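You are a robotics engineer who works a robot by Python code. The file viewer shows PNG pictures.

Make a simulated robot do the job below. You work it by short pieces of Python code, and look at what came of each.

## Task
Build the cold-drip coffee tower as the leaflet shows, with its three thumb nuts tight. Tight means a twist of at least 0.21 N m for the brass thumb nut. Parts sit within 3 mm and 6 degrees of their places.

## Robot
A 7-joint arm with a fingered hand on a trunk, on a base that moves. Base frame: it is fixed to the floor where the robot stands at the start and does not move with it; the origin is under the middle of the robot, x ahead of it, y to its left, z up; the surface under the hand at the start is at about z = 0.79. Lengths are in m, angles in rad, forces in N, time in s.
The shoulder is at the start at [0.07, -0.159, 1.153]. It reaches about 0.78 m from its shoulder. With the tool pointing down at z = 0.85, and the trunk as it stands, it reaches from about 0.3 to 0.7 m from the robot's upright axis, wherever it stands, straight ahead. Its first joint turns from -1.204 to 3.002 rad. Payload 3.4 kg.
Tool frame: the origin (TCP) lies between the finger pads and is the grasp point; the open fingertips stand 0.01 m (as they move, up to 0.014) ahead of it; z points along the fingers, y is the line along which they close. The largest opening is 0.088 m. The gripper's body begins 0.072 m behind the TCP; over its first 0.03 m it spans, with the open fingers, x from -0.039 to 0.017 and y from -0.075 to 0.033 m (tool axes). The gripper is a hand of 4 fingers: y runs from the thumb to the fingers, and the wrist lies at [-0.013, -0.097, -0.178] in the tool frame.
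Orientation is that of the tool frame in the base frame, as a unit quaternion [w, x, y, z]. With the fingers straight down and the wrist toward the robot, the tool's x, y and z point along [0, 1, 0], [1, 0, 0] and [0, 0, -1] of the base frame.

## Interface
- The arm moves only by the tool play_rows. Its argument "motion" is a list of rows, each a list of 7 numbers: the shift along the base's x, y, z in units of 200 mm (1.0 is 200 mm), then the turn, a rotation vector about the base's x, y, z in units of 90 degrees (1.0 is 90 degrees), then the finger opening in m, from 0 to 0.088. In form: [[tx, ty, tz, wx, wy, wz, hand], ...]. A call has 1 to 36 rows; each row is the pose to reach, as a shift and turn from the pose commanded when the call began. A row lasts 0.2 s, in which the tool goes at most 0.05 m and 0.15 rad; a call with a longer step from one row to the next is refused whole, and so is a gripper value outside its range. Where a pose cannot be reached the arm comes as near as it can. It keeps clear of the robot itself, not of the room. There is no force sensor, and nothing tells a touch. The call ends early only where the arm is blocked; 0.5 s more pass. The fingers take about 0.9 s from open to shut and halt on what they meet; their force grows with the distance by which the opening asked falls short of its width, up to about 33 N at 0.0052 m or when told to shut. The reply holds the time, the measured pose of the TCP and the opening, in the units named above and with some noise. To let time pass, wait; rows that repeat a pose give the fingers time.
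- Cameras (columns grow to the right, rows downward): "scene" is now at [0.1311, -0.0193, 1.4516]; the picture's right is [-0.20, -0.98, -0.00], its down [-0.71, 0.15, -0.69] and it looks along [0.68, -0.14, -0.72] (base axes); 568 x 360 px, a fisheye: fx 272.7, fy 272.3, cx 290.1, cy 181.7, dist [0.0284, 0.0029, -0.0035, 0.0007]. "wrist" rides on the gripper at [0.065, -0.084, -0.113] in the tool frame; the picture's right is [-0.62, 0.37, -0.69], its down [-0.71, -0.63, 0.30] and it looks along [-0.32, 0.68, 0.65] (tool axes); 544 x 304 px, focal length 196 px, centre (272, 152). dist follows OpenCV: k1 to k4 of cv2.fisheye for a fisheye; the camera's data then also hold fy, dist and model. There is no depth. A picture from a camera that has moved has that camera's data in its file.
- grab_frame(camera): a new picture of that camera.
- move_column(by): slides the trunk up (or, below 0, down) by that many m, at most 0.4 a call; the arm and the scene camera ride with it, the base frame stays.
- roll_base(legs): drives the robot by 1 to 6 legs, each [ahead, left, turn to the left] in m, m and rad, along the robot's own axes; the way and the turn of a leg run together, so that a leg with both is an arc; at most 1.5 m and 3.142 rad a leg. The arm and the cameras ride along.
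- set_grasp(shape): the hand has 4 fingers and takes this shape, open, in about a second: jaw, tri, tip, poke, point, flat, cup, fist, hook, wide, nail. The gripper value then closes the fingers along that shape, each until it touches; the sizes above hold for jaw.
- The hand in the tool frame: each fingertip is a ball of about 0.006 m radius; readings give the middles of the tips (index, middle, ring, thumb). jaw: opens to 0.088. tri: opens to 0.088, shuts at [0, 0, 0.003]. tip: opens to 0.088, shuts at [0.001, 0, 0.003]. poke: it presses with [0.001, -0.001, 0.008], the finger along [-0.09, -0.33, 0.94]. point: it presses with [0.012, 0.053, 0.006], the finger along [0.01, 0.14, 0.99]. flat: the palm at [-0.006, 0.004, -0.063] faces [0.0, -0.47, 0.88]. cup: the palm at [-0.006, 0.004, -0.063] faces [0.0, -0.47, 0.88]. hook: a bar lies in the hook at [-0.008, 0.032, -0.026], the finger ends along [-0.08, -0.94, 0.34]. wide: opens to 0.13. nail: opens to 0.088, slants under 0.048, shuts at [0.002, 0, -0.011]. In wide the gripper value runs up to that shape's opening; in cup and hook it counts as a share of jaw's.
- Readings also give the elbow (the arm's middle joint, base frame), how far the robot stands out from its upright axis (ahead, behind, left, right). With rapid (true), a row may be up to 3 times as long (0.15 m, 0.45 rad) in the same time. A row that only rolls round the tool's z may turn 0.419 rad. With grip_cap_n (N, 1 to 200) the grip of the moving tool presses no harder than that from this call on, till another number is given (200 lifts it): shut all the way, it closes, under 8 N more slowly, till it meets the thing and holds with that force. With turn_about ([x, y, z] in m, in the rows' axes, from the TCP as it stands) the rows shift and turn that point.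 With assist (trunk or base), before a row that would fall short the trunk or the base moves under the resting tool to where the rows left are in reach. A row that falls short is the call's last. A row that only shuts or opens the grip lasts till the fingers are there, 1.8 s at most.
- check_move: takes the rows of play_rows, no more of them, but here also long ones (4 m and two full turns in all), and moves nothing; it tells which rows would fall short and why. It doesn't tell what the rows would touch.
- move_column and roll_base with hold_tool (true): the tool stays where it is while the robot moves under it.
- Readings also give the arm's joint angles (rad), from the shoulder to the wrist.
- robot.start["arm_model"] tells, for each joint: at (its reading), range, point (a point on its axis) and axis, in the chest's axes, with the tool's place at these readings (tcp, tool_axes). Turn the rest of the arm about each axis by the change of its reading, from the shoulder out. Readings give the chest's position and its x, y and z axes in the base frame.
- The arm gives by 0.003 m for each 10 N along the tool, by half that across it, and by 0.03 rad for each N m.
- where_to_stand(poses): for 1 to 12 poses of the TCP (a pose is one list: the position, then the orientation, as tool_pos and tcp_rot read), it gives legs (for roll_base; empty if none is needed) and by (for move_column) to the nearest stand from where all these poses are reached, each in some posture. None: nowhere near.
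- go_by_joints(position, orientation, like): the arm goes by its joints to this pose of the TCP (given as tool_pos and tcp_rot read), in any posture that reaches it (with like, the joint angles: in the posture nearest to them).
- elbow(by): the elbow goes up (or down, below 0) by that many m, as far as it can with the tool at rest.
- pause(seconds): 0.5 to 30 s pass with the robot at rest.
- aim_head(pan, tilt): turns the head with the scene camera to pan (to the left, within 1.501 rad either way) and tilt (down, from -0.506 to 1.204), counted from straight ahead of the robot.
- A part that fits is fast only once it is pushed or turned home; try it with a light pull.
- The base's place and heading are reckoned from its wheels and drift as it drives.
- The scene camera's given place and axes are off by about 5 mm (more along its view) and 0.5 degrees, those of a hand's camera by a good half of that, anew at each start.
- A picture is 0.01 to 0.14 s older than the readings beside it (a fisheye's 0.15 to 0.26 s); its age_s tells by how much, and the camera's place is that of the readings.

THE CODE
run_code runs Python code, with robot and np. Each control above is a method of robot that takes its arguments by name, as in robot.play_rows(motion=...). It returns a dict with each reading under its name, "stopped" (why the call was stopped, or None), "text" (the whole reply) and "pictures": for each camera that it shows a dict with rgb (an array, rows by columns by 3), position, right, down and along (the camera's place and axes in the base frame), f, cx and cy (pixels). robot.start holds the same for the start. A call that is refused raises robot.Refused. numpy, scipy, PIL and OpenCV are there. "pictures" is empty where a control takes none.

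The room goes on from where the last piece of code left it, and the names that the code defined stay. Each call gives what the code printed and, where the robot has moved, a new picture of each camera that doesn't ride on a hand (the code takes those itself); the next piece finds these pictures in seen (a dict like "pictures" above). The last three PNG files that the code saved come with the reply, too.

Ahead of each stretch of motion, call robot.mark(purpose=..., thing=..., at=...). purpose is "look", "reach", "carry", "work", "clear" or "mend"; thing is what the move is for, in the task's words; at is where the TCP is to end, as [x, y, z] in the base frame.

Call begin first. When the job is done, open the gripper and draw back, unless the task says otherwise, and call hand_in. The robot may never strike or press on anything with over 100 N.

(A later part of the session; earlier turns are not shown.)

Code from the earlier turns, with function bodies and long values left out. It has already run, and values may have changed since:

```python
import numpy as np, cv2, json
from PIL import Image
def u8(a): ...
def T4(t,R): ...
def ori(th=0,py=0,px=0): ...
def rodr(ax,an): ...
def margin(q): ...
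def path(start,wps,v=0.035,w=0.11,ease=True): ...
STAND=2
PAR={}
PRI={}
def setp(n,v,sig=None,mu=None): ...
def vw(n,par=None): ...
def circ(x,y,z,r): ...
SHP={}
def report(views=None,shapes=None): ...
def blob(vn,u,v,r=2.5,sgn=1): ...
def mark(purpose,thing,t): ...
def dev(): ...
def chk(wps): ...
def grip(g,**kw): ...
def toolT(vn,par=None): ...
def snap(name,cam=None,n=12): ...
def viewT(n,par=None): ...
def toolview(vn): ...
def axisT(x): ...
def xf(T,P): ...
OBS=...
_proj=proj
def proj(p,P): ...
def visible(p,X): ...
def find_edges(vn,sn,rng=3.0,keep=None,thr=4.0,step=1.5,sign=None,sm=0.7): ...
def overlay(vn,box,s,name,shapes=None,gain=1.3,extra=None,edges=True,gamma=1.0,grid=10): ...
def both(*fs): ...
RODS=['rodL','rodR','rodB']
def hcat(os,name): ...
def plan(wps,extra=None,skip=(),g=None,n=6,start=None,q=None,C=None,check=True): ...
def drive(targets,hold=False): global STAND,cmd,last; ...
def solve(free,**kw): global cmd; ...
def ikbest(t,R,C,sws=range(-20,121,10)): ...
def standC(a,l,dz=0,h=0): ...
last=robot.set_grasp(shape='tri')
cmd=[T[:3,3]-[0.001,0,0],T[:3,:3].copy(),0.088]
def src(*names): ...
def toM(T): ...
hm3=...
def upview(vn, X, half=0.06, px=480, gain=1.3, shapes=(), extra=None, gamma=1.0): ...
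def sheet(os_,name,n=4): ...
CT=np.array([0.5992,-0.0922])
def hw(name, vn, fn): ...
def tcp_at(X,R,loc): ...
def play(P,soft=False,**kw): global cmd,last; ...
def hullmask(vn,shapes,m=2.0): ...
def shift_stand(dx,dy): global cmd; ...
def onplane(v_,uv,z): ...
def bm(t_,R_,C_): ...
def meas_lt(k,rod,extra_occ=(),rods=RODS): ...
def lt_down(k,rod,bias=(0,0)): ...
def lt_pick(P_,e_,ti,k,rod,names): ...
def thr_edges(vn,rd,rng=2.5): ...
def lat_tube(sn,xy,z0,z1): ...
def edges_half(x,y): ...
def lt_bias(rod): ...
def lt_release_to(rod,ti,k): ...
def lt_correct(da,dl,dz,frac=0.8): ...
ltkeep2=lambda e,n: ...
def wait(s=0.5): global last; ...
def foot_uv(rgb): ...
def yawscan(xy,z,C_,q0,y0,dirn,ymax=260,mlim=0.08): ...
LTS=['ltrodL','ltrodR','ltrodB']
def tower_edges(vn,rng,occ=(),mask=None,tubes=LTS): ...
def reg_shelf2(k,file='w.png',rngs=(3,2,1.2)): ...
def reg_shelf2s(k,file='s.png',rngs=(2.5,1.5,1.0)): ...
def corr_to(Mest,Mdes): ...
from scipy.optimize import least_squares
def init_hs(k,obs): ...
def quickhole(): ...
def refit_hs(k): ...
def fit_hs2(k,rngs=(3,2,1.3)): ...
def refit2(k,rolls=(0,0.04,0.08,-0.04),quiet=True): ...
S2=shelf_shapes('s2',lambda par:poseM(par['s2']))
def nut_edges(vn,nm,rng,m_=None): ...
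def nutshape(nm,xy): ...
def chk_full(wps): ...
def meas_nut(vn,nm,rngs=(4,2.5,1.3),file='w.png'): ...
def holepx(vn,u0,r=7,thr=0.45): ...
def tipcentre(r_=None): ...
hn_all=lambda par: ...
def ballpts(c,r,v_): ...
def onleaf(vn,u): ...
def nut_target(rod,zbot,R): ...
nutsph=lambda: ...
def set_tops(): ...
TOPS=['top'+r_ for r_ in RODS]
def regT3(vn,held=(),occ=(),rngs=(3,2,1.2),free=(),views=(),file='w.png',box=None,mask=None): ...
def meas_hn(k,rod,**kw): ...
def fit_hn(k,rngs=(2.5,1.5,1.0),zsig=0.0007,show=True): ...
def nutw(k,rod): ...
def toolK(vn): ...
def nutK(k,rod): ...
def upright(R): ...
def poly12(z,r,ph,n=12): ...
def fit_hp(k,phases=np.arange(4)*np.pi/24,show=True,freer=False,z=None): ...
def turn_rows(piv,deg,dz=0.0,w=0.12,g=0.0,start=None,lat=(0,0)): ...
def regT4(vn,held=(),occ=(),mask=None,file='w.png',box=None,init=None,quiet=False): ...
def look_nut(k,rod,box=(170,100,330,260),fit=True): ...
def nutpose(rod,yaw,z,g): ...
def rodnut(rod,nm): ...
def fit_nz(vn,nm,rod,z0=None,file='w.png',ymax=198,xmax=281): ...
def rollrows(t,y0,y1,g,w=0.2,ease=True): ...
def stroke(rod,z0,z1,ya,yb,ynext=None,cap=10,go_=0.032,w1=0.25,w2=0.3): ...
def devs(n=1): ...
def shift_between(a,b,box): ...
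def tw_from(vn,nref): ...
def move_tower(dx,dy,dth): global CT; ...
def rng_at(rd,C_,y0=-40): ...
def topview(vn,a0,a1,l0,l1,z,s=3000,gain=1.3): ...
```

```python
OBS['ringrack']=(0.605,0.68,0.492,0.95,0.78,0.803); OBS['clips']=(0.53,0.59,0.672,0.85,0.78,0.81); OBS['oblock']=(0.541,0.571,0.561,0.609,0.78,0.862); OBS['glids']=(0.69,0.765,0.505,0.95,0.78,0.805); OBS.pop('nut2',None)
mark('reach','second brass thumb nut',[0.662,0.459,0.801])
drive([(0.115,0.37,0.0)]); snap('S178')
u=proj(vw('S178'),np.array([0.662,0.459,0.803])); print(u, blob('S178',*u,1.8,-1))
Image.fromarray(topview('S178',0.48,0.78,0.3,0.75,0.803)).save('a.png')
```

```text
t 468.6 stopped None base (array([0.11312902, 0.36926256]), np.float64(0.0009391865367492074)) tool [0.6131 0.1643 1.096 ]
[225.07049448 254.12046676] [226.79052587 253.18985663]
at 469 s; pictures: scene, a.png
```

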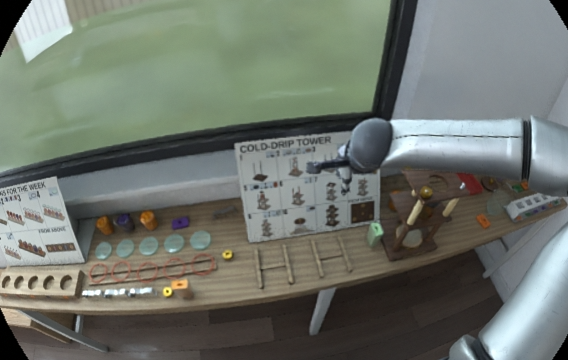

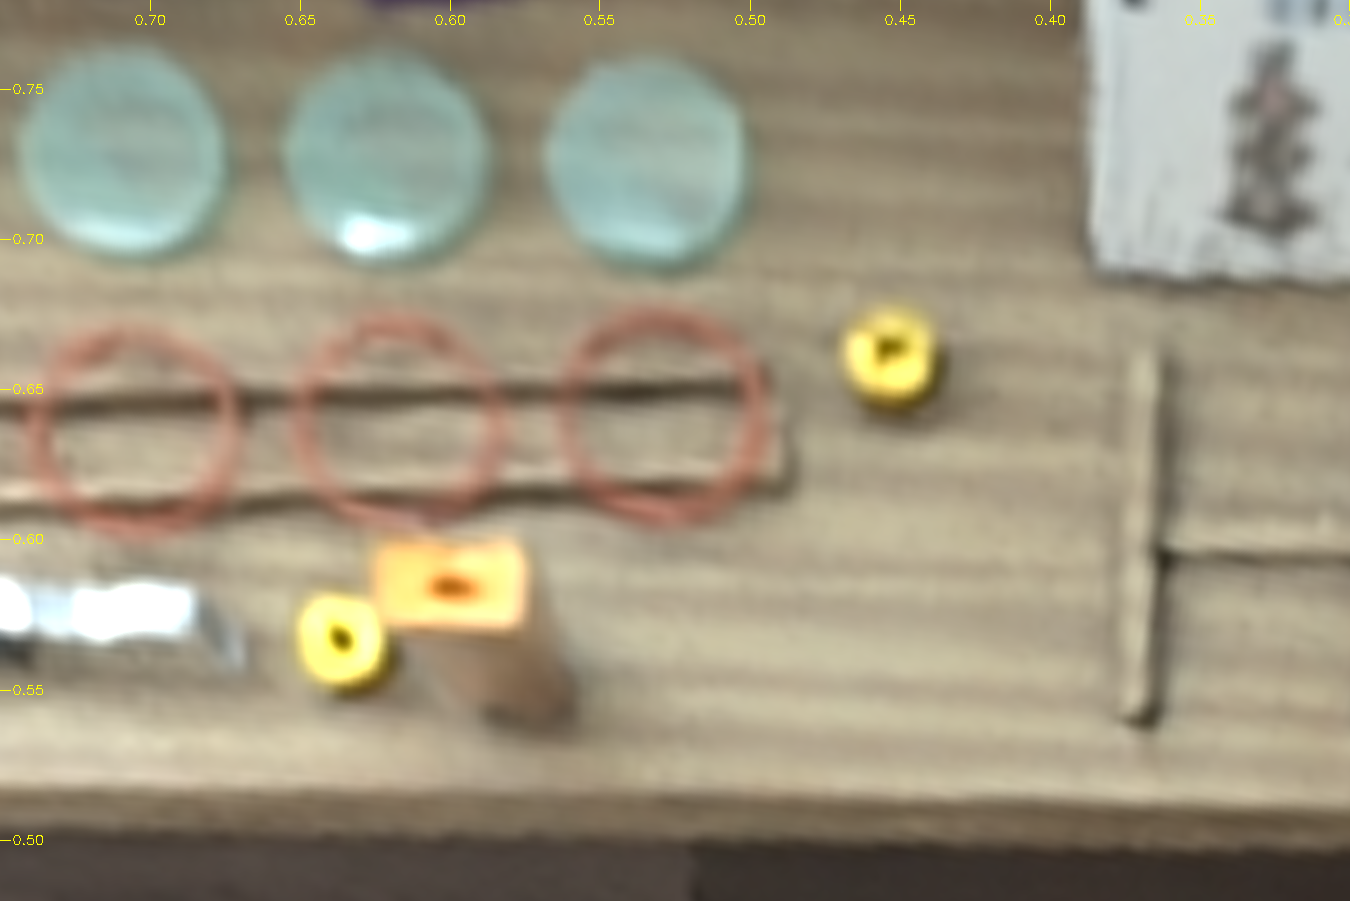

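```python
shift_stand(-0.001,0.0058)
N2_=np.array([0.6622,0.4591]); R_=ori(14); tg_=tcp_at(np.r_[N2_,0.7902+0.008],R_,[0,0.0,0.003])
wp_=[(np.array([0.615,0.33,1.03]),ori(2),0.041),(tg_+[-0.012,-0.008,0.10],R_,0.041),(tg_+[0,0,0.022],R_,0.041)]
plan(wp_+[(tg_,R_,0.038)],n=6)
if chk(wp_)=='every row is in reach':
    P_=path(cmd,wp_,0.035,0.11); P_+=[P_[-1]]; play(P_); dev(); snap('W178')
    u0=proj(vw('W178'),np.r_[N2_,0.804]); u_,r_=holepx('W178',u0); print(u0,u_,r_,onplane(vw('W178'),[u_],0.804),toolT('W178')[:3,3])
    overlay('W178',(190,140,320,240),9,'w.png',shapes=['N2','N2.h'],gain=1.3)
```

```text
[('fing/table', 2.2), ('thumb/table', 2.2), ('fing/ringrack', 14.4), ('fing/glids', 25.2), ('thumb/ringrack', 31.6), ('fing/leaflet', 45.1)] | margin [0.23 0.32 1.87 0.41 1.39 1.2  1.23] | q [ 1.61 -0.08  0.63  1.27  0.89  0.54 -1.32] sw 41 | every row is in reach
t 472.6 pos [0.663  0.4624 0.8257] err mm [0.8 3.3 2.5] mrad [-1.  3.  0.] open 0.0404 stopped None
  actual [0.663  0.4623 0.8251] dev mm [0.8 3.2 1.9] mrad [-1.   2.1 -0.4]
[248.26537202 192.50443388] [244.35527261 187.03181296] 3.7135825 [[0.6619044  0.46511345 0.804     ]] [0.66299646 0.46231857 0.82505118]
at 473 s; pictures: scene, w.png
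```

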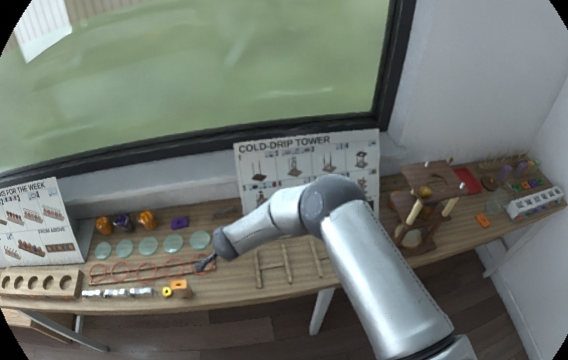

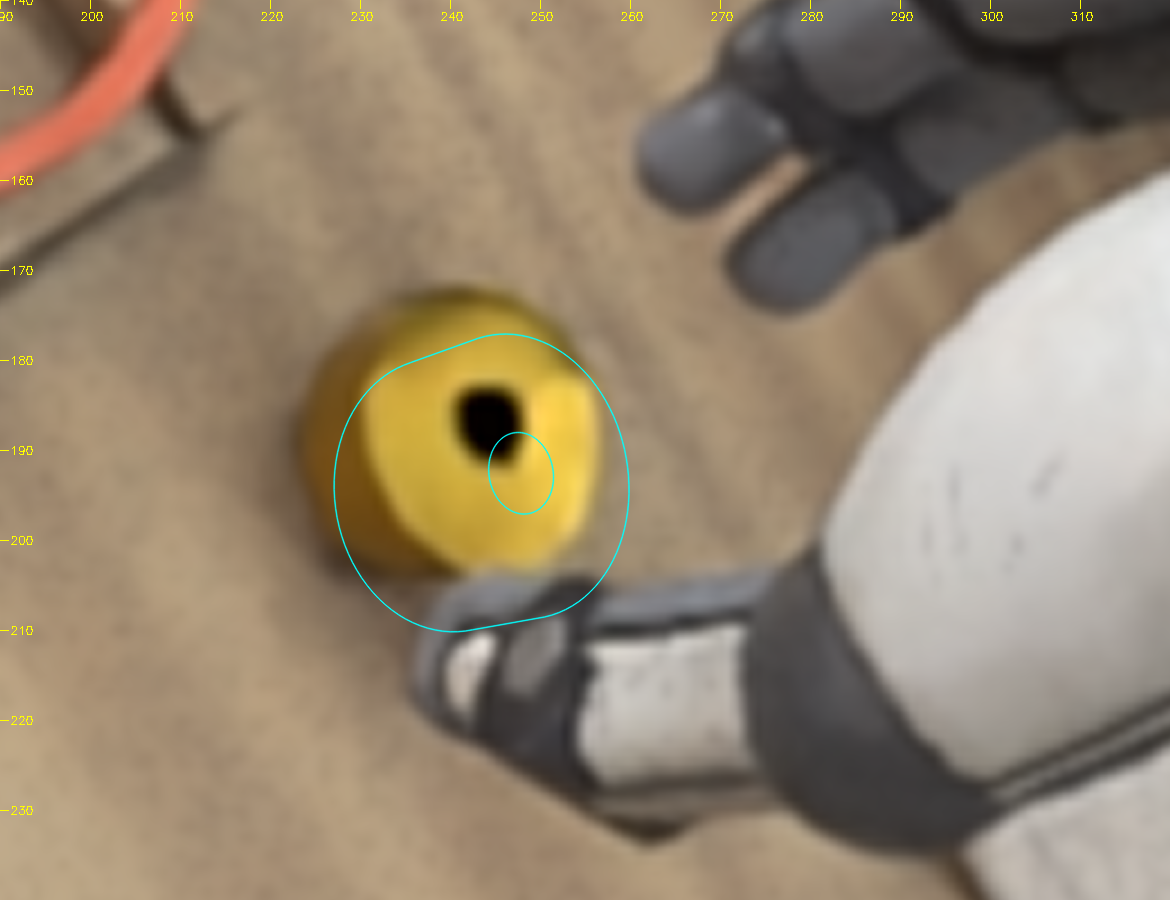

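```python
t_=np.r_[cmd[0][:2]+[0.0002,0.003],0.8001]
play(path(cmd,[(t_,cmd[1],0.038)],0.012,0.05)); dev()
grip(0.0,grip_cap_n=12); T0n_=dev(); print(last['fingertips'],tipcentre()); snap('W179')
mark('carry','second brass thumb nut',np.r_[PAR['rodB'][:2],1.085])
wp_=[(t_+[-0.003,0,0.04],cmd[1],0.0),(np.array([0.64,0.40,0.97]),ori(12),0.0),(np.array([0.635,0.20,1.105]),ori(8),0.0)]
plan(wp_,g=0.02)
if chk(wp_)=='every row is in reach':
    P_=path(cmd,wp_,0.035,0.11); play(P_); dev(); print(last['fingertips'],tipcentre(),last['joint angles']); snap('W180')
    os_=[]
    for k_ in (179,180):
        PAR['hn'][:]=[0.001,-0.002,-0.003,0,0]; PAR['hn'][:3]=onplane(vw(toolview('W%d'%k_)),[holepx('W%d'%k_,(262.5,184))[0]],-0.003)[0]; os_.append(fit_hp(k_))
    hcat(os_,'w.png')
```

```text
t 473.6 pos [0.6626 0.4666 0.8021] err mm [0.2 4.5 2. ] mrad [-1.  3.  0.] open 0.0383 stopped None
  actual [0.6625 0.4656 0.8014] dev mm [0.1 3.5 1.3] mrad [-1.3  1.4 -1.2]
t 475.0 pos [0.6625 0.4666 0.8022] err mm [0.1 4.5 2.1] mrad [-1.  3.  0.] open 0.0203 stopped None
  actual [0.6621 0.4656 0.8014] dev mm [-0.3  3.5  1.3] mrad [-1.3  2.  -0.8]
[[0.0077, 0.0167, 0.0037], [-0.0079, 0.0158, 0.0036], [-0.021, -0.0063, -0.0489], [-0.0012, -0.0177, 0.0023]] (array([0.00083023, 0.00012605]), np.float64(0.017941285600455003))
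[('fing/table', 6.5), ('thumb/table', 6.5), ('fing/ringrack', 12.6), ('fing/glids', 25.5), ('thumb/ringrack', 26.8), ('fing/leaflet', 49.0)] | margin [0.29 0.31 1.9  0.54 1.14 1.38 0.64] | q [ 2.67  0.76  0.41  1.95  1.72  0.63 -2.36] sw 50 | every row is in reach
t 479.0 pos [0.6357 0.2016 1.1088] err mm [0.7 1.6 3.8] mrad [-1. -2.  0.] open 0.0201 stopped None
  actual [0.6349 0.2028 1.108 ] dev mm [-0.1  2.8  3. ] mrad [-0.1 -0.  -0.7]
[[0.0081, 0.0157, 0.0038], [-0.0079, 0.015, 0.0033], [-0.0208, -0.0043, -0.0542], [-0.0005, -0.0168, 0.0029]] (array([0.00076044, 0.00025432]), np.float64(0.01710082954837322)) [2.663, 0.768, 0.452, 1.955, 1.702, 0.663, -2.339]
179 0.61 hn [ 1.2  0.8 -3. ] [0.3 0.4] ph [8.6] r [13.28] bottom [1.3 0.7 9. ]
179 0.62 hn [ 1.3  0.7 -3. ] [-0.2  0.7] ph [10.9] r [13.28] bottom [1.5 0.8 9. ]
180 0.5 hn [ 1.3  1.  -2.9] [-2.  -3.1] ph [25.7] r [13.28] bottom [0.7 1.4 9.1]
180 0.5 hn [ 1.3  1.  -2.9] [-2.2 -3. ] ph [1.5] r [13.28] bottom [0.7 1.4 9.1]
at 479 s; pictures: scene, w.png
```

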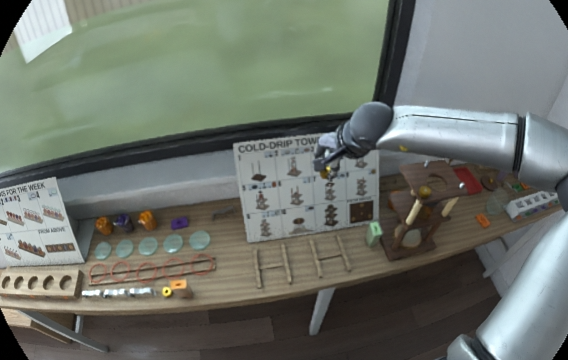

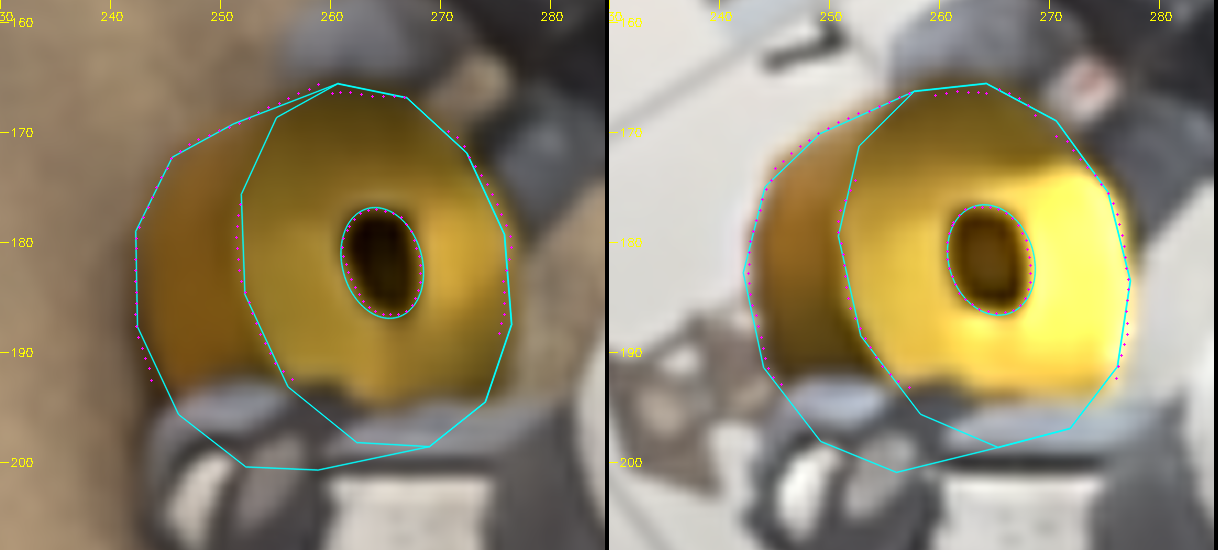

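```python
PAR['hn'][:]=[0.0013,0.001,-0.003,np.radians(-1.8),np.radians(-3)]; NB=0.0142
drive([(0.125,0.17,0.0)]); snap('W181'); snap('S181'); hw('whn','W181',hn_all)
SHP['nutL']=([],lambda par:np.r_[circ(*par['rodL'][:2],1.052,0.0145),circ(*par['rodL'][:2],1.069,0.0145)])
overlay('W181',(130,60,400,300),6,'w.png',shapes=LTS+TOPS+['sw.box','nutL']+S2+['whn'],gain=1.3);
```

```text
t 481.0 stopped None base (array([0.12774714, 0.1705438 ]), np.float64(0.0019391865367492083)) tool [ 0.6492 -0.0033  1.1071]
at 481 s; pictures: scene, w.png
```

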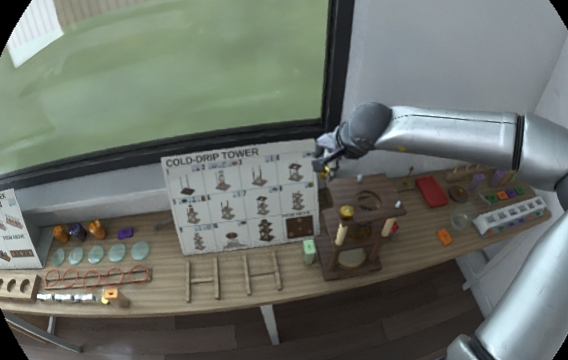

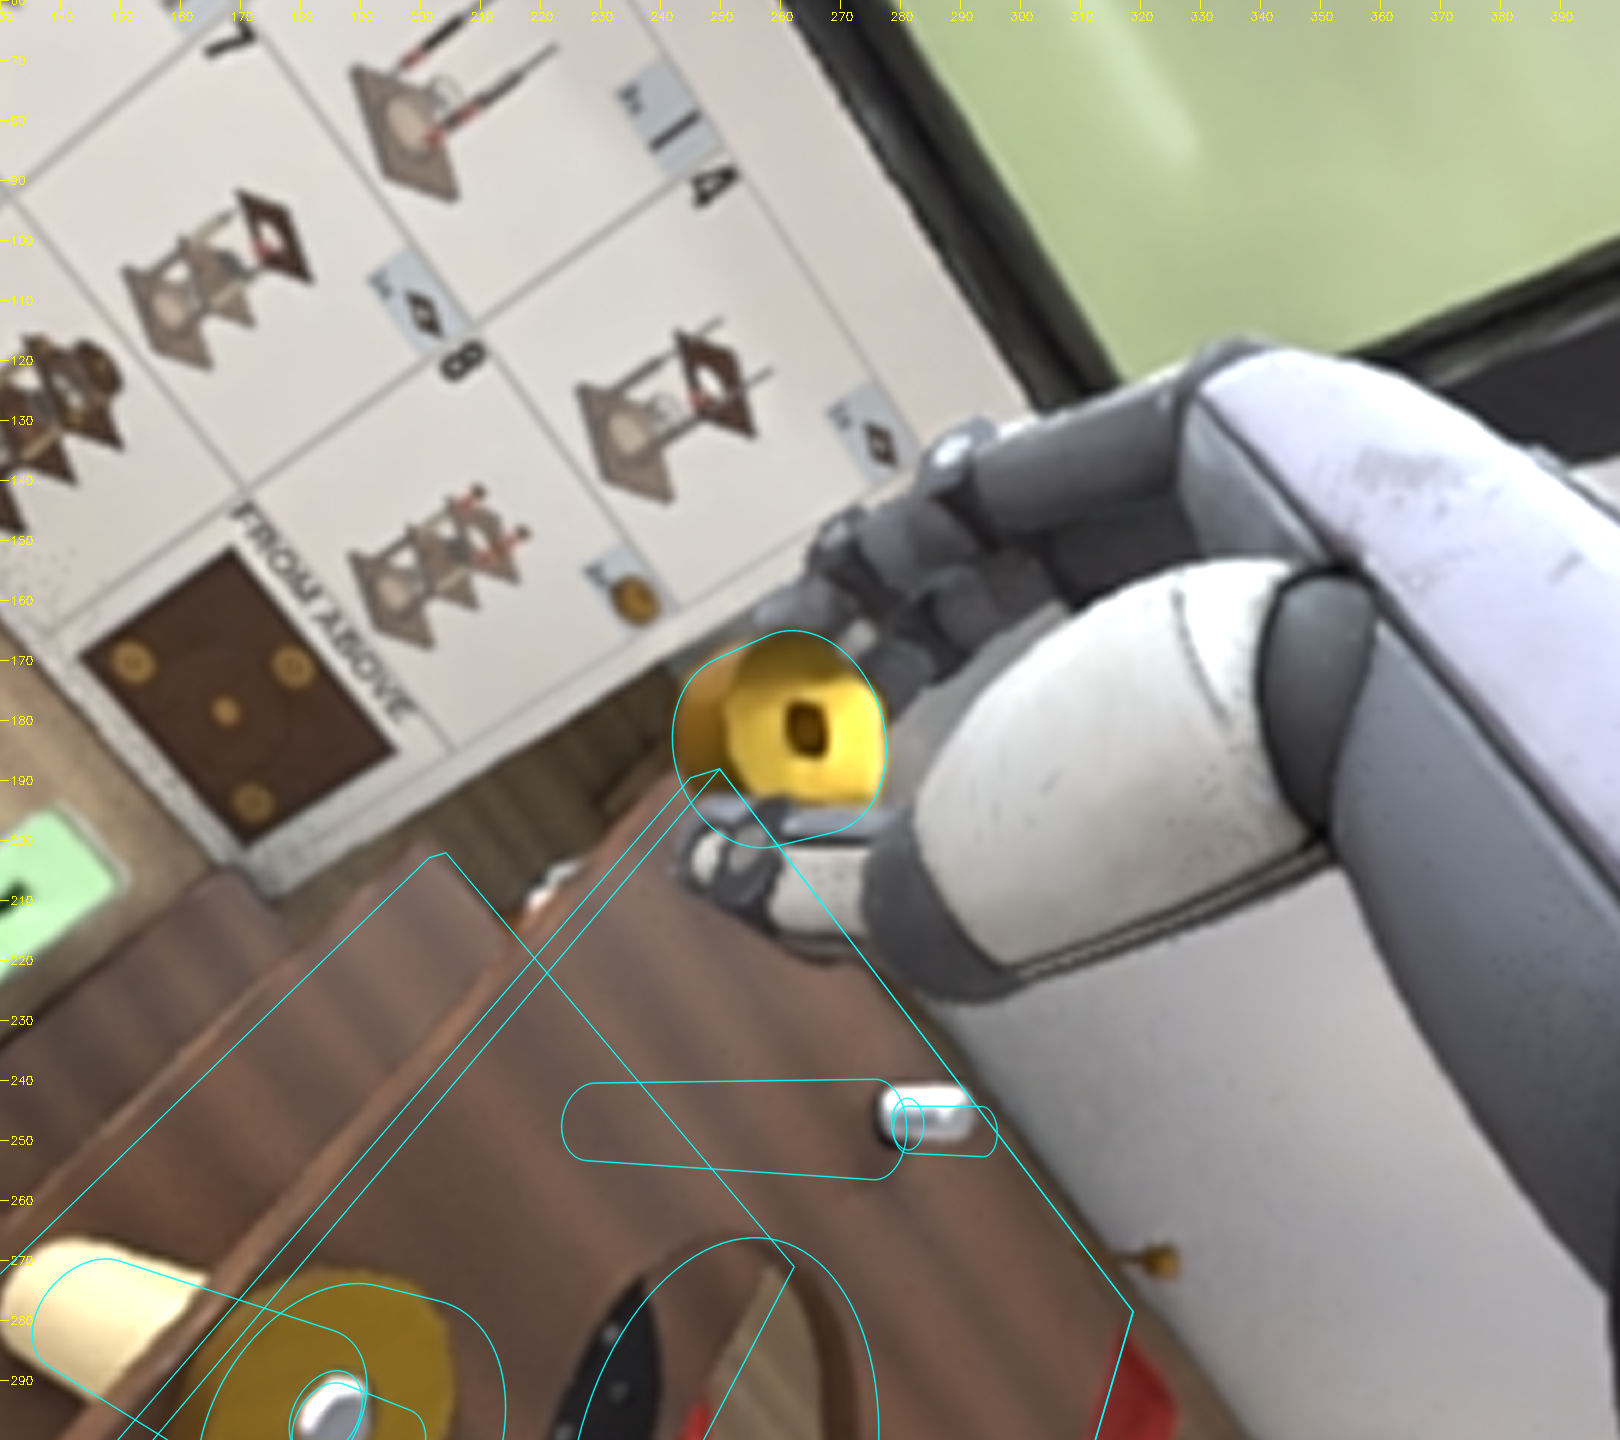

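```python
NTYP=np.array([0.0005,0.0005,0.003,0.003,-0.002,-0.007])
def tower4(vn,rng,held=(),occ=(),mask=None):
    held=list(held); occ=list(occ); mask=mask or hm3
    m0=both(mask,hullmask(vn,held+occ,2)) if held+occ else mask
    m_=both(m0,hullmask(vn,['s2.box'],2))
    for t_ in LTS: find_edges(vn,t_,rng,sign=(-1,-0.8,-0.3),thr=6,keep=both(m_,hullmask(vn,[o_ for o_ in LTS if o_!=t_]+(['cupA','cupAf','svA'] if t_=='ltrodB' else []),1.5)),step=2.0)
    find_edges(vn,'sw.box',rng,keep=both(m_,hullmask(vn,LTS+['cupA','cupAf','svA'])),thr=4,step=3.0)
    m1=both(m0,hullmask(vn,TOPS,2))
    for s_ in ('s2.top','s2.box','s2.big'): find_edges(vn,s_,rng,keep=m1,thr=4,step=3.0 if s_!='s2.big' else 1.5)
def reg_stand(vn,guess,held=(),occ=(),box=(130,60,400,300),ntyp=None):
    shift_stand(*guess); setp('n_'+vn,NTYP if ntyp is None else ntyp,[.0005]*3+[.002]*3); st='st%d'%STAND; PRI[st]=(PAR[st].copy(),np.array([.005,.005,.006]))
    for rng in (2.5,2,1.5,1.1): tower4(vn,rng,held,occ); solve([st,'n_'+vn],views=[vn],show=False)
    report(views=[vn]); print(st,PAR[st].round(4),(PAR['n_'+vn]*1000).round(1))
    overlay(vn,box,6,'w.png',shapes=LTS+TOPS+['sw.box']+S2+list(held)+list(occ),gain=1.3)
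reg_stand('W181',(0,-0.004),held=['whn'],occ=['nutL']); print(cmd[0])
```

```text
('W181', 'ltrodL') 30 mean 0.20 mad 0.20; ('W181', 'sw.box') 52 mean 0.10 mad 0.37; ('W181', 's2.top') 60 mean -0.07 mad 0.33; ('W181', 's2.box') 74 mean 0.03 mad 0.26; ('W181', 's2.big') 66 mean -0.03 mad 0.13; 
st9 [-0.0095  0.0012  0.0004] [ -0.1   0.8   3.5  -0.9   0.8 -13.9]
[ 0.64824255 -0.00521254  1.1071209 ]
at 481 s; pictures: w.png
```

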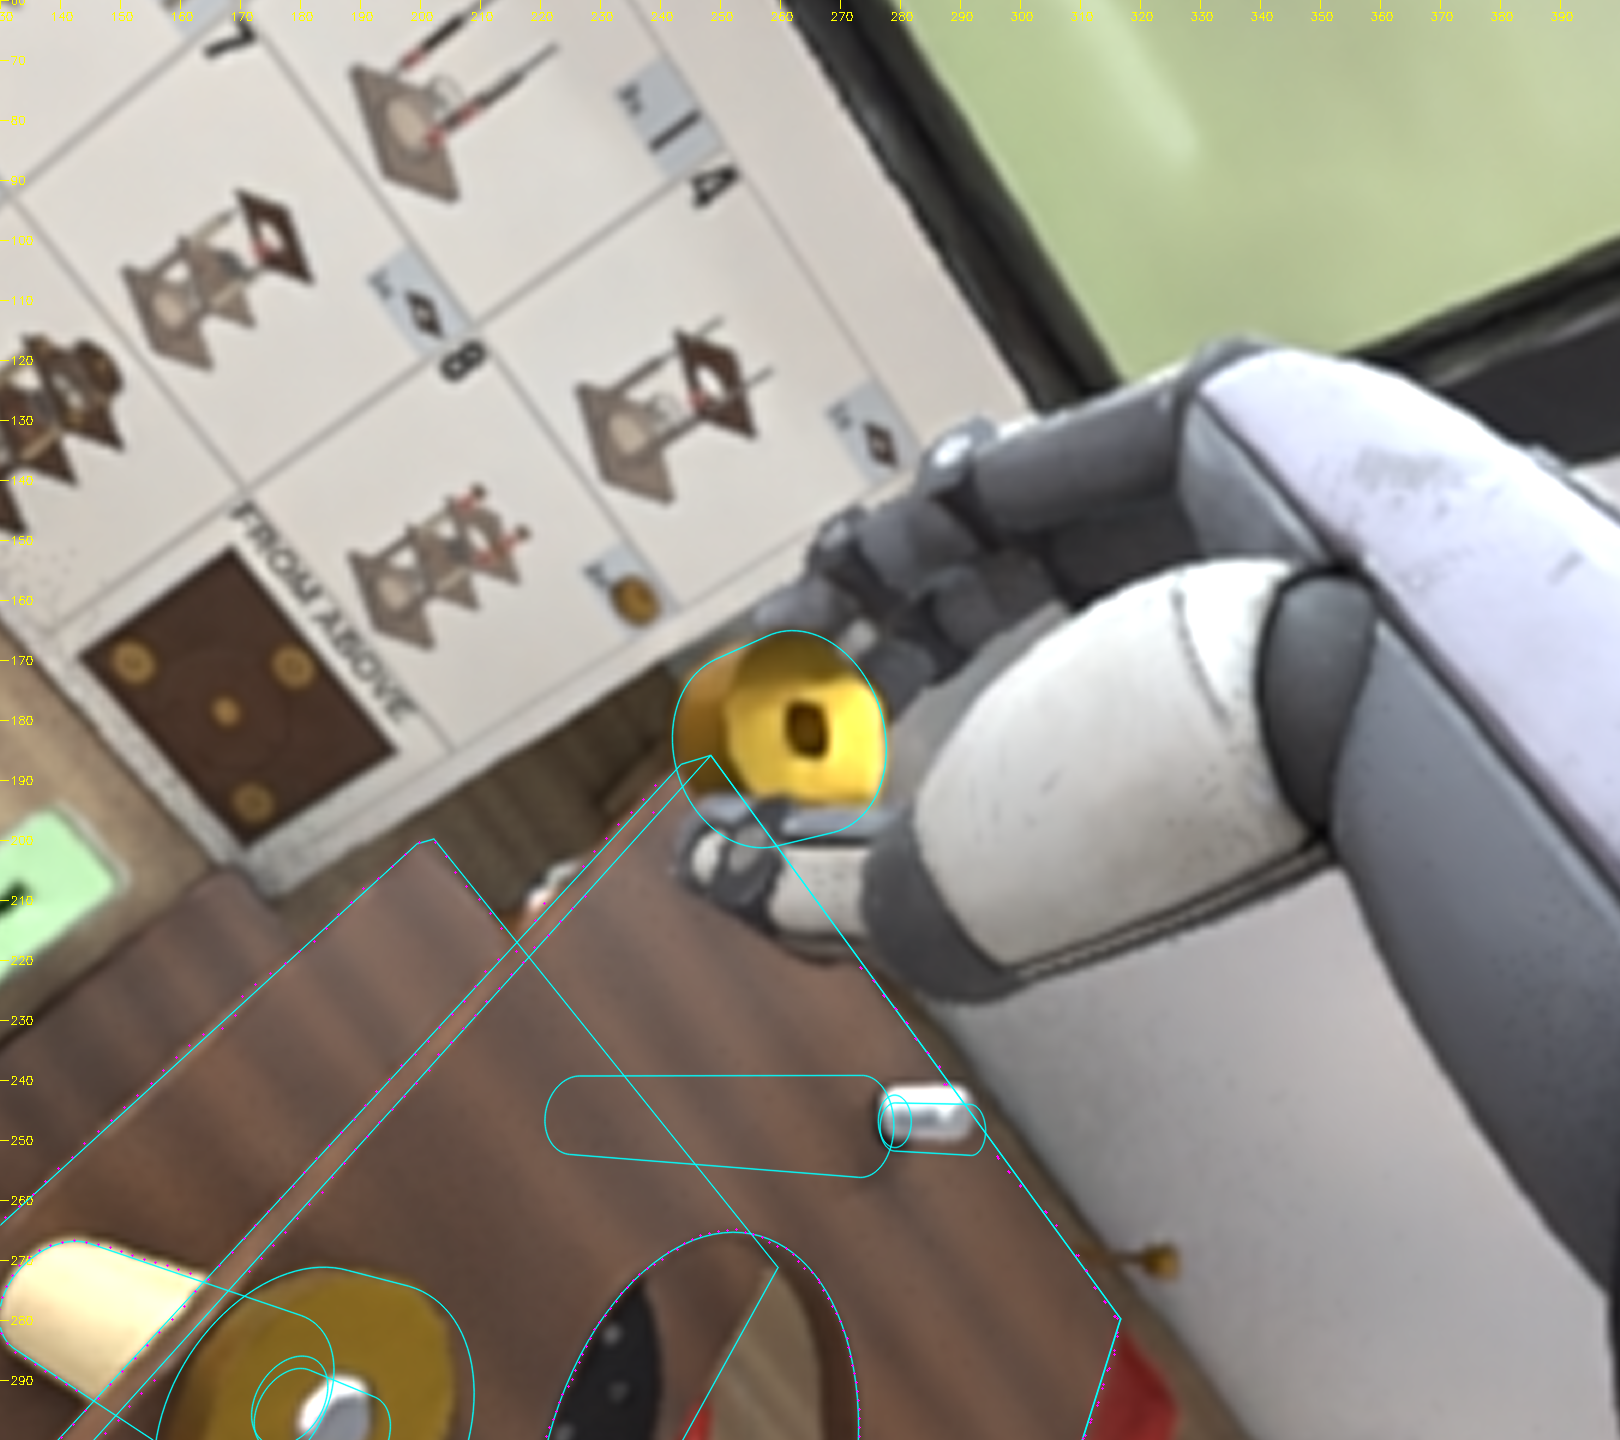

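```python
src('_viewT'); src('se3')
Tw_=T4(np.r_[CT,0]-rodr([0,0,1],np.radians(-1.0))@np.r_[CT-[0.0013,-0.0006],0],rodr([0,0,1],np.radians(-1.0)))
def shift_view(vn):
    Tn=Tw_@viewT(vn); f_=lambda x:toM(np.linalg.inv(Tn)@viewT(vn,{**PAR,'n_'+vn:x})); r_=least_squares(f_,PAR['n_'+vn].copy()); setp('n_'+vn,r_.x,[.002]*3+[.003]*3)
OLDV=['W153','W154','W164','W165','W166','W167']
for v_ in OLDV: shift_view(v_)
PAR['n_W177'][:]=PAR['n_W154']*0+NTYP; regT4('W177',held=['nL'],quiet=True,file=None,init=NTYP)
for rd in ('rodB','rodR'):
    sheet([upview(v_,np.r_[PAR[rd][:2],1.06],0.02,270,gain=1.0,shapes=['top'+rd,'s2.'+rd[-1]]) for v_ in OLDV[1:]+['W177','W181']],'a.png' if rd=='rodB' else 'w.png',n=7)
    print([round(np.degrees(np.arctan2(*(PAR[rd][:2]-vw(v_)['position'][:2])[::-1]))) for v_ in OLDV[1:]+['W177','W181']])
```

```text
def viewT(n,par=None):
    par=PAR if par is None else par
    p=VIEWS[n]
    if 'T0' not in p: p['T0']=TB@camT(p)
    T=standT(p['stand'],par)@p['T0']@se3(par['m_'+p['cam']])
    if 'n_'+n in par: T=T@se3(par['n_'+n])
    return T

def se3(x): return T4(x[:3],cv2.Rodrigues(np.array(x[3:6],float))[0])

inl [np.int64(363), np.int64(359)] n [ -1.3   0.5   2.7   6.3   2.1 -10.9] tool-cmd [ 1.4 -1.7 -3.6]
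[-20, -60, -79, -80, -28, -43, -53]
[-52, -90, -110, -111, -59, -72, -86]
at 481 s; pictures: a.png, w.png
```

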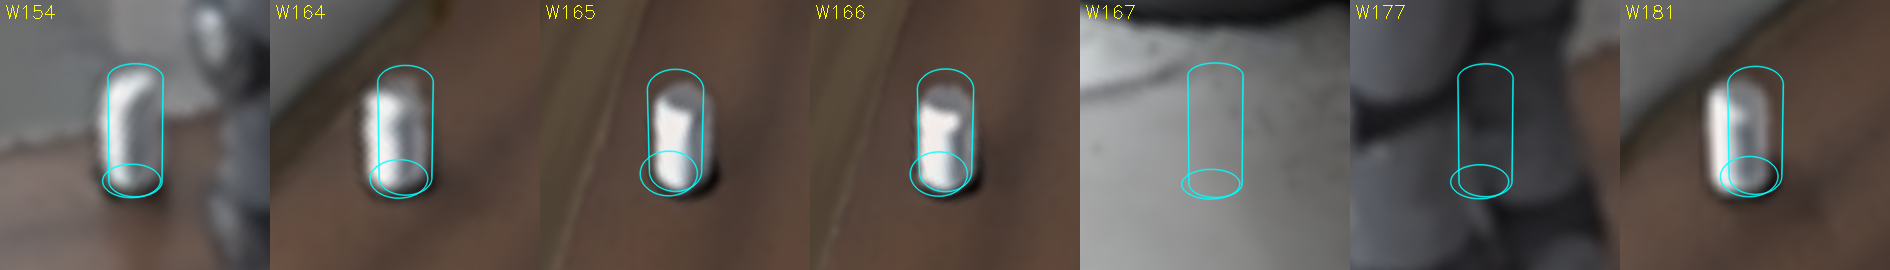

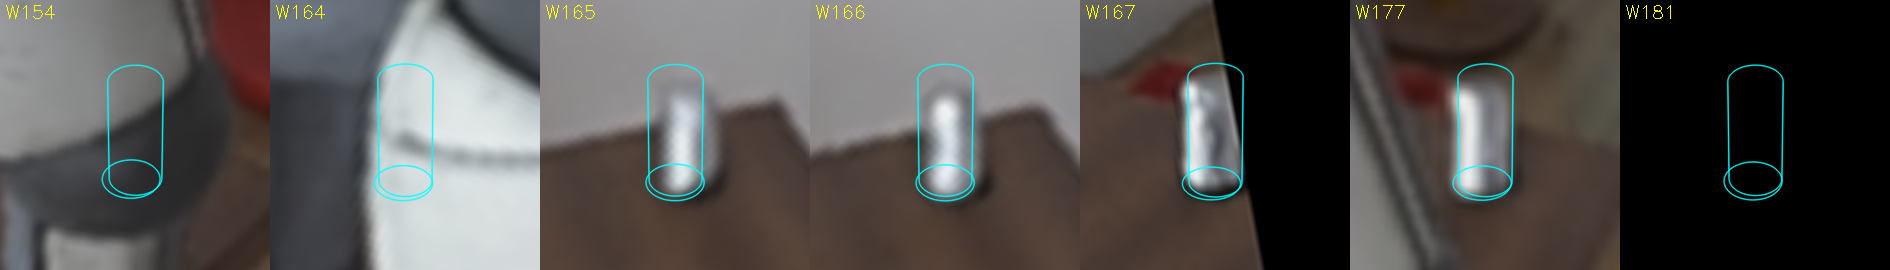

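```python
ZTIP=1.0685
for rd in RODS: SHP['top'+rd]=([rd],lambda par,rd=rd:np.r_[circ(*par[rd][:2],1.0517,0.004),circ(*par[rd][:2],ZTIP-0.001,0.004),circ(*par[rd][:2],ZTIP,0.003)])
def nut_target(rod,zbot,R): return np.r_[PAR[rod][:2],zbot]-R@xf(axisT(PAR['hn']),[0,0,NB])
R_=upright(ori(8)); t_=nut_target('rodB',ZTIP+0.007,R_)+[0.001,0.0005,0]-[0.002,-0.0015,-0.0005]
wp_=[(t_+[-0.002,0.02,0.016],R_,0.0),(t_+[0,0.002,0.004],R_,0.0),(t_,R_,0.0)]
plan(wp_,extra=nutsph(),g=0.02,n=6); print(t_)
mark('carry','second brass thumb nut',t_)
if chk(wp_)=='every row is in reach':
    P_=path(cmd,wp_,0.03,0.1); P_+=[P_[-1]]*2; play(P_); dev(); print(last['fingertips'],last['joint angles'])
    snap('W182'); snap('S182'); o1=fit_hp(182); hw('whn','W182',hn_all); o2=regT4('W182',held=['whn'],occ=['nutL'],init=NTYP,box=(160,120,330,300)); hcat([o1,o2],'w.png')
```

```text
[('held/rodB', 6.8), ('fing/rodB', 10.3), ('thumb/rodB', 12.8), ('fing/shelfB', 25.3), ('held/shelfB', 26.2), ('thumb/shelfB', 26.7)] | margin [0.31 1.19 2.12 0.57 1.02 1.27 0.28] | q [ 2.63  1.    0.41  1.79  1.83  0.71 -2.73] sw 62 | every row is in reach
[ 0.65836573 -0.09312696  1.08716896]
t 482.4 pos [ 0.6596 -0.0932  1.0872] err mm [ 1.2 -0.1  0. ] mrad [-2.  1.  3.] open 0.0201 stopped None
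  actual [ 0.6585 -0.0936  1.0861] dev mm [ 0.1 -0.5 -1. ] mrad [-1.8  1.   1.8]
[[0.0081, 0.0157, 0.0038], [-0.0079, 0.015, 0.0033], [-0.0208, -0.0043, -0.0542], [-0.0005, -0.0168, 0.0029]] [2.615, 1.007, 0.422, 1.794, 1.815, 0.717, -2.719]
182 0.63 hn [ 1.3  1.  -3. ] [-1.8 -3. ] ph [0.] r [13.28] bottom [0.7 1.4 9. ]
182 0.71 hn [ 1.3  1.  -3. ] [-1.8 -3. ] ph [7.5] r [13.28] bottom [0.7 1.4 9. ]
('W182', 's2.top') 138 mean 0.03 mad 0.22; ('W182', 's2.box') 138 mean 0.03 mad 0.22; ('W182', 's2.big') 174 mean 0.02 mad 0.27; 
inl [np.int64(442), np.int64(405)] n [ 1.4 -0.   4.1 -2.6  2.3 -2.8] tool-cmd [ 3.6 -2.7 -2.7]
at 482 s; pictures: scene, w.png
```

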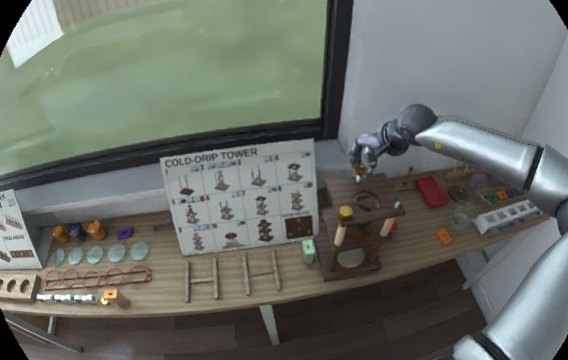

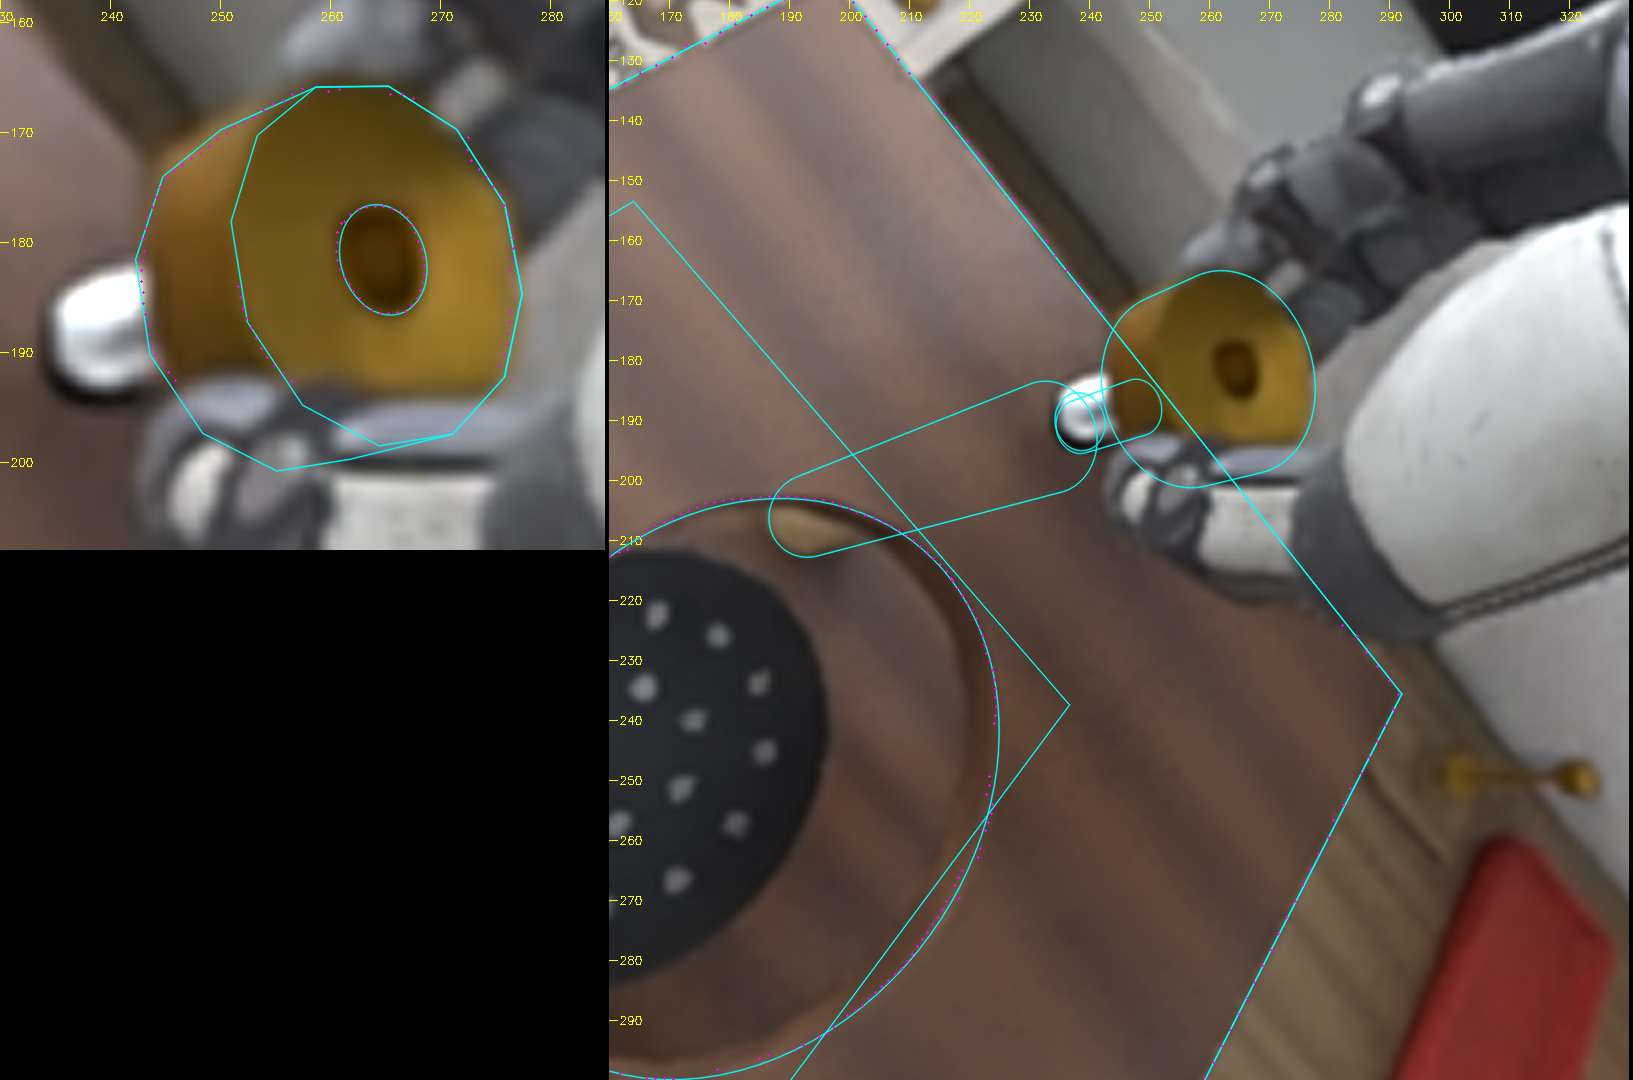

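```python
PAR['rodB'][:2]+=[0.0014,0.00135]
def nutw(k,rod):
    vn='W%d'%k; hw('whn',vn,hn_all); M=toolT(vn)@axisT(PAR['hn']); B_=xf(M,[0,0,NB]); e_=B_-np.r_[PAR[rod][:2],ZTIP]
    print('nut foot - rod tip',(e_*1000).round(2),'up axis deg',np.degrees(-M[:2,2]).round(1)); return e_
e_=nutw(182,'rodB')
X_=np.r_[PAR['rodB'][:2],1.068]
hcat([upview('W182',X_,0.025,700,gain=1.0,shapes=['toprodB','whn']),upview('S182',X_,0.025,700,gain=1.3,shapes=['toprodB','whn'])],'a.png')
```

```text
nut foot - rod tip [ 1.16 -2.11  4.77] up axis deg [0.1 0.4]
at 482 s; pictures: a.png
```

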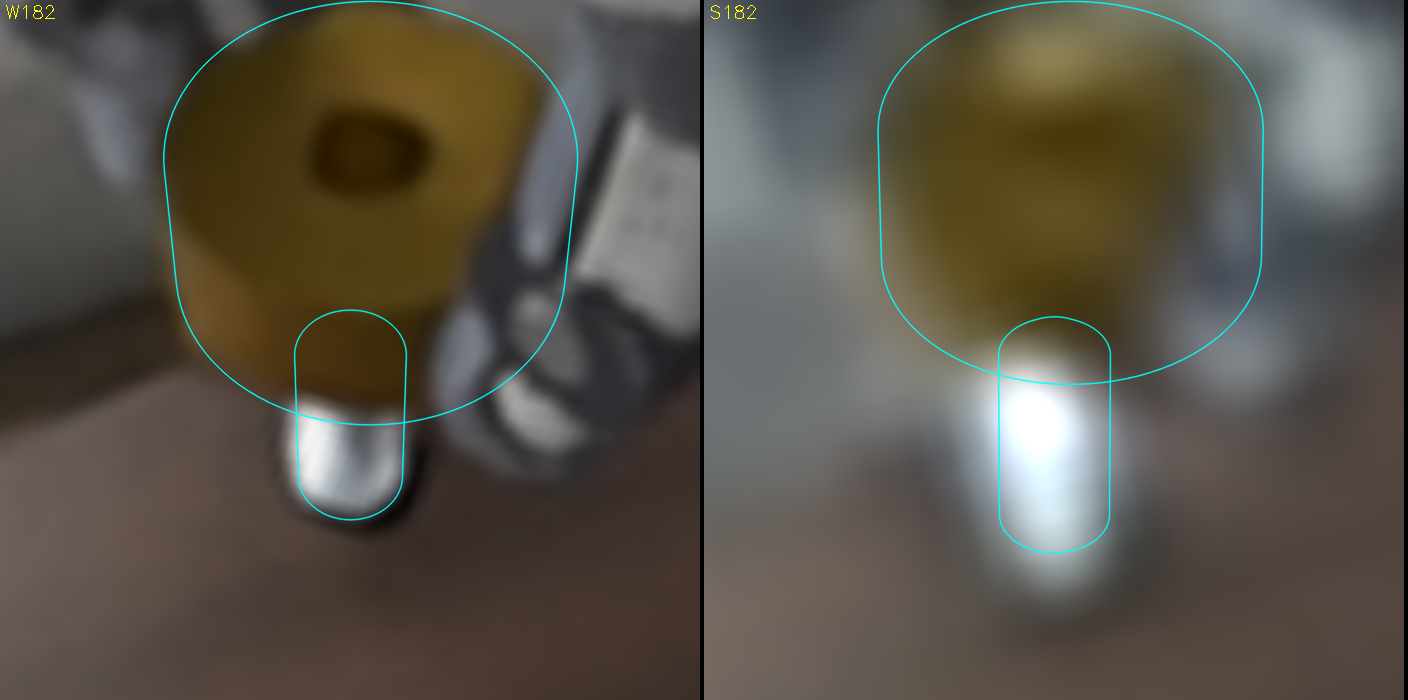

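```python
t1_=cmd[0]-[e_[0],e_[1],0.0025]; t2_=t1_-[0,0,e_[2]-0.0025+0.0015]
play([(t1_,cmd[1],0.0),(t1_,cmd[1],0.0),((t1_+t2_)/2,cmd[1],0.0),(t2_,cmd[1],0.0),(t2_,cmd[1],0.0)]); dev(); print(last['fingertips'])
def look_nut(k,rod,occ=('nutL',),box=(190,130,310,250),fit=True):
    vn='W%d'%k; snap(vn); o1=fit_hp(k) if fit else None; hw('whn',vn,hn_all); o2=regT4(vn,held=['whn'],occ=occ,file='w.png',box=box,quiet=True,init=PAR['n_W%d'%(k-1)])
    e_=nutw(k,rod); hcat(([o1] if fit else [])+[o2,upview(vn,np.r_[PAR[rod][:2],1.068],0.025,560,gain=1.2,shapes=['top'+rod,'whn'])],'w.png'); return e_
e_=look_nut(183,'rodB')
```

```text
t 483.8 pos [ 0.6574 -0.0897  1.0813] err mm [0.2 1.4 0.4] mrad [-3. -0.  1.] open 0.0201 stopped None
  actual [ 0.6579 -0.0899  1.0808] dev mm [ 0.7  1.1 -0.1] mrad [-2.6  0.2  1.1]
[[0.0073, 0.0158, 0.0033], [-0.0085, 0.015, 0.0027], [-0.0208, -0.0043, -0.0542], [-0.0009, -0.0172, 0.0025]]
183 0.61 hn [ 1.3  0.9 -2.9] [-2.4 -3.3] ph [0.1] r [13.28] bottom [0.6 1.4 9.1]
183 0.63 hn [ 1.2  1.  -2.8] [-2.1 -2.7] ph [7.5] r [13.28] bottom [0.7 1.4 9.1]
inl [np.int64(433), np.int64(392)] n [ 2.1  0.7  4.5 -5.2  0.1 -1.1] tool-cmd [ 3.9 -2.2 -2.3]
nut foot - rod tip [ 0.38  0.42 -1.12] up axis deg [-0.5  0.5]
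at 484 s; pictures: scene, w.png
```

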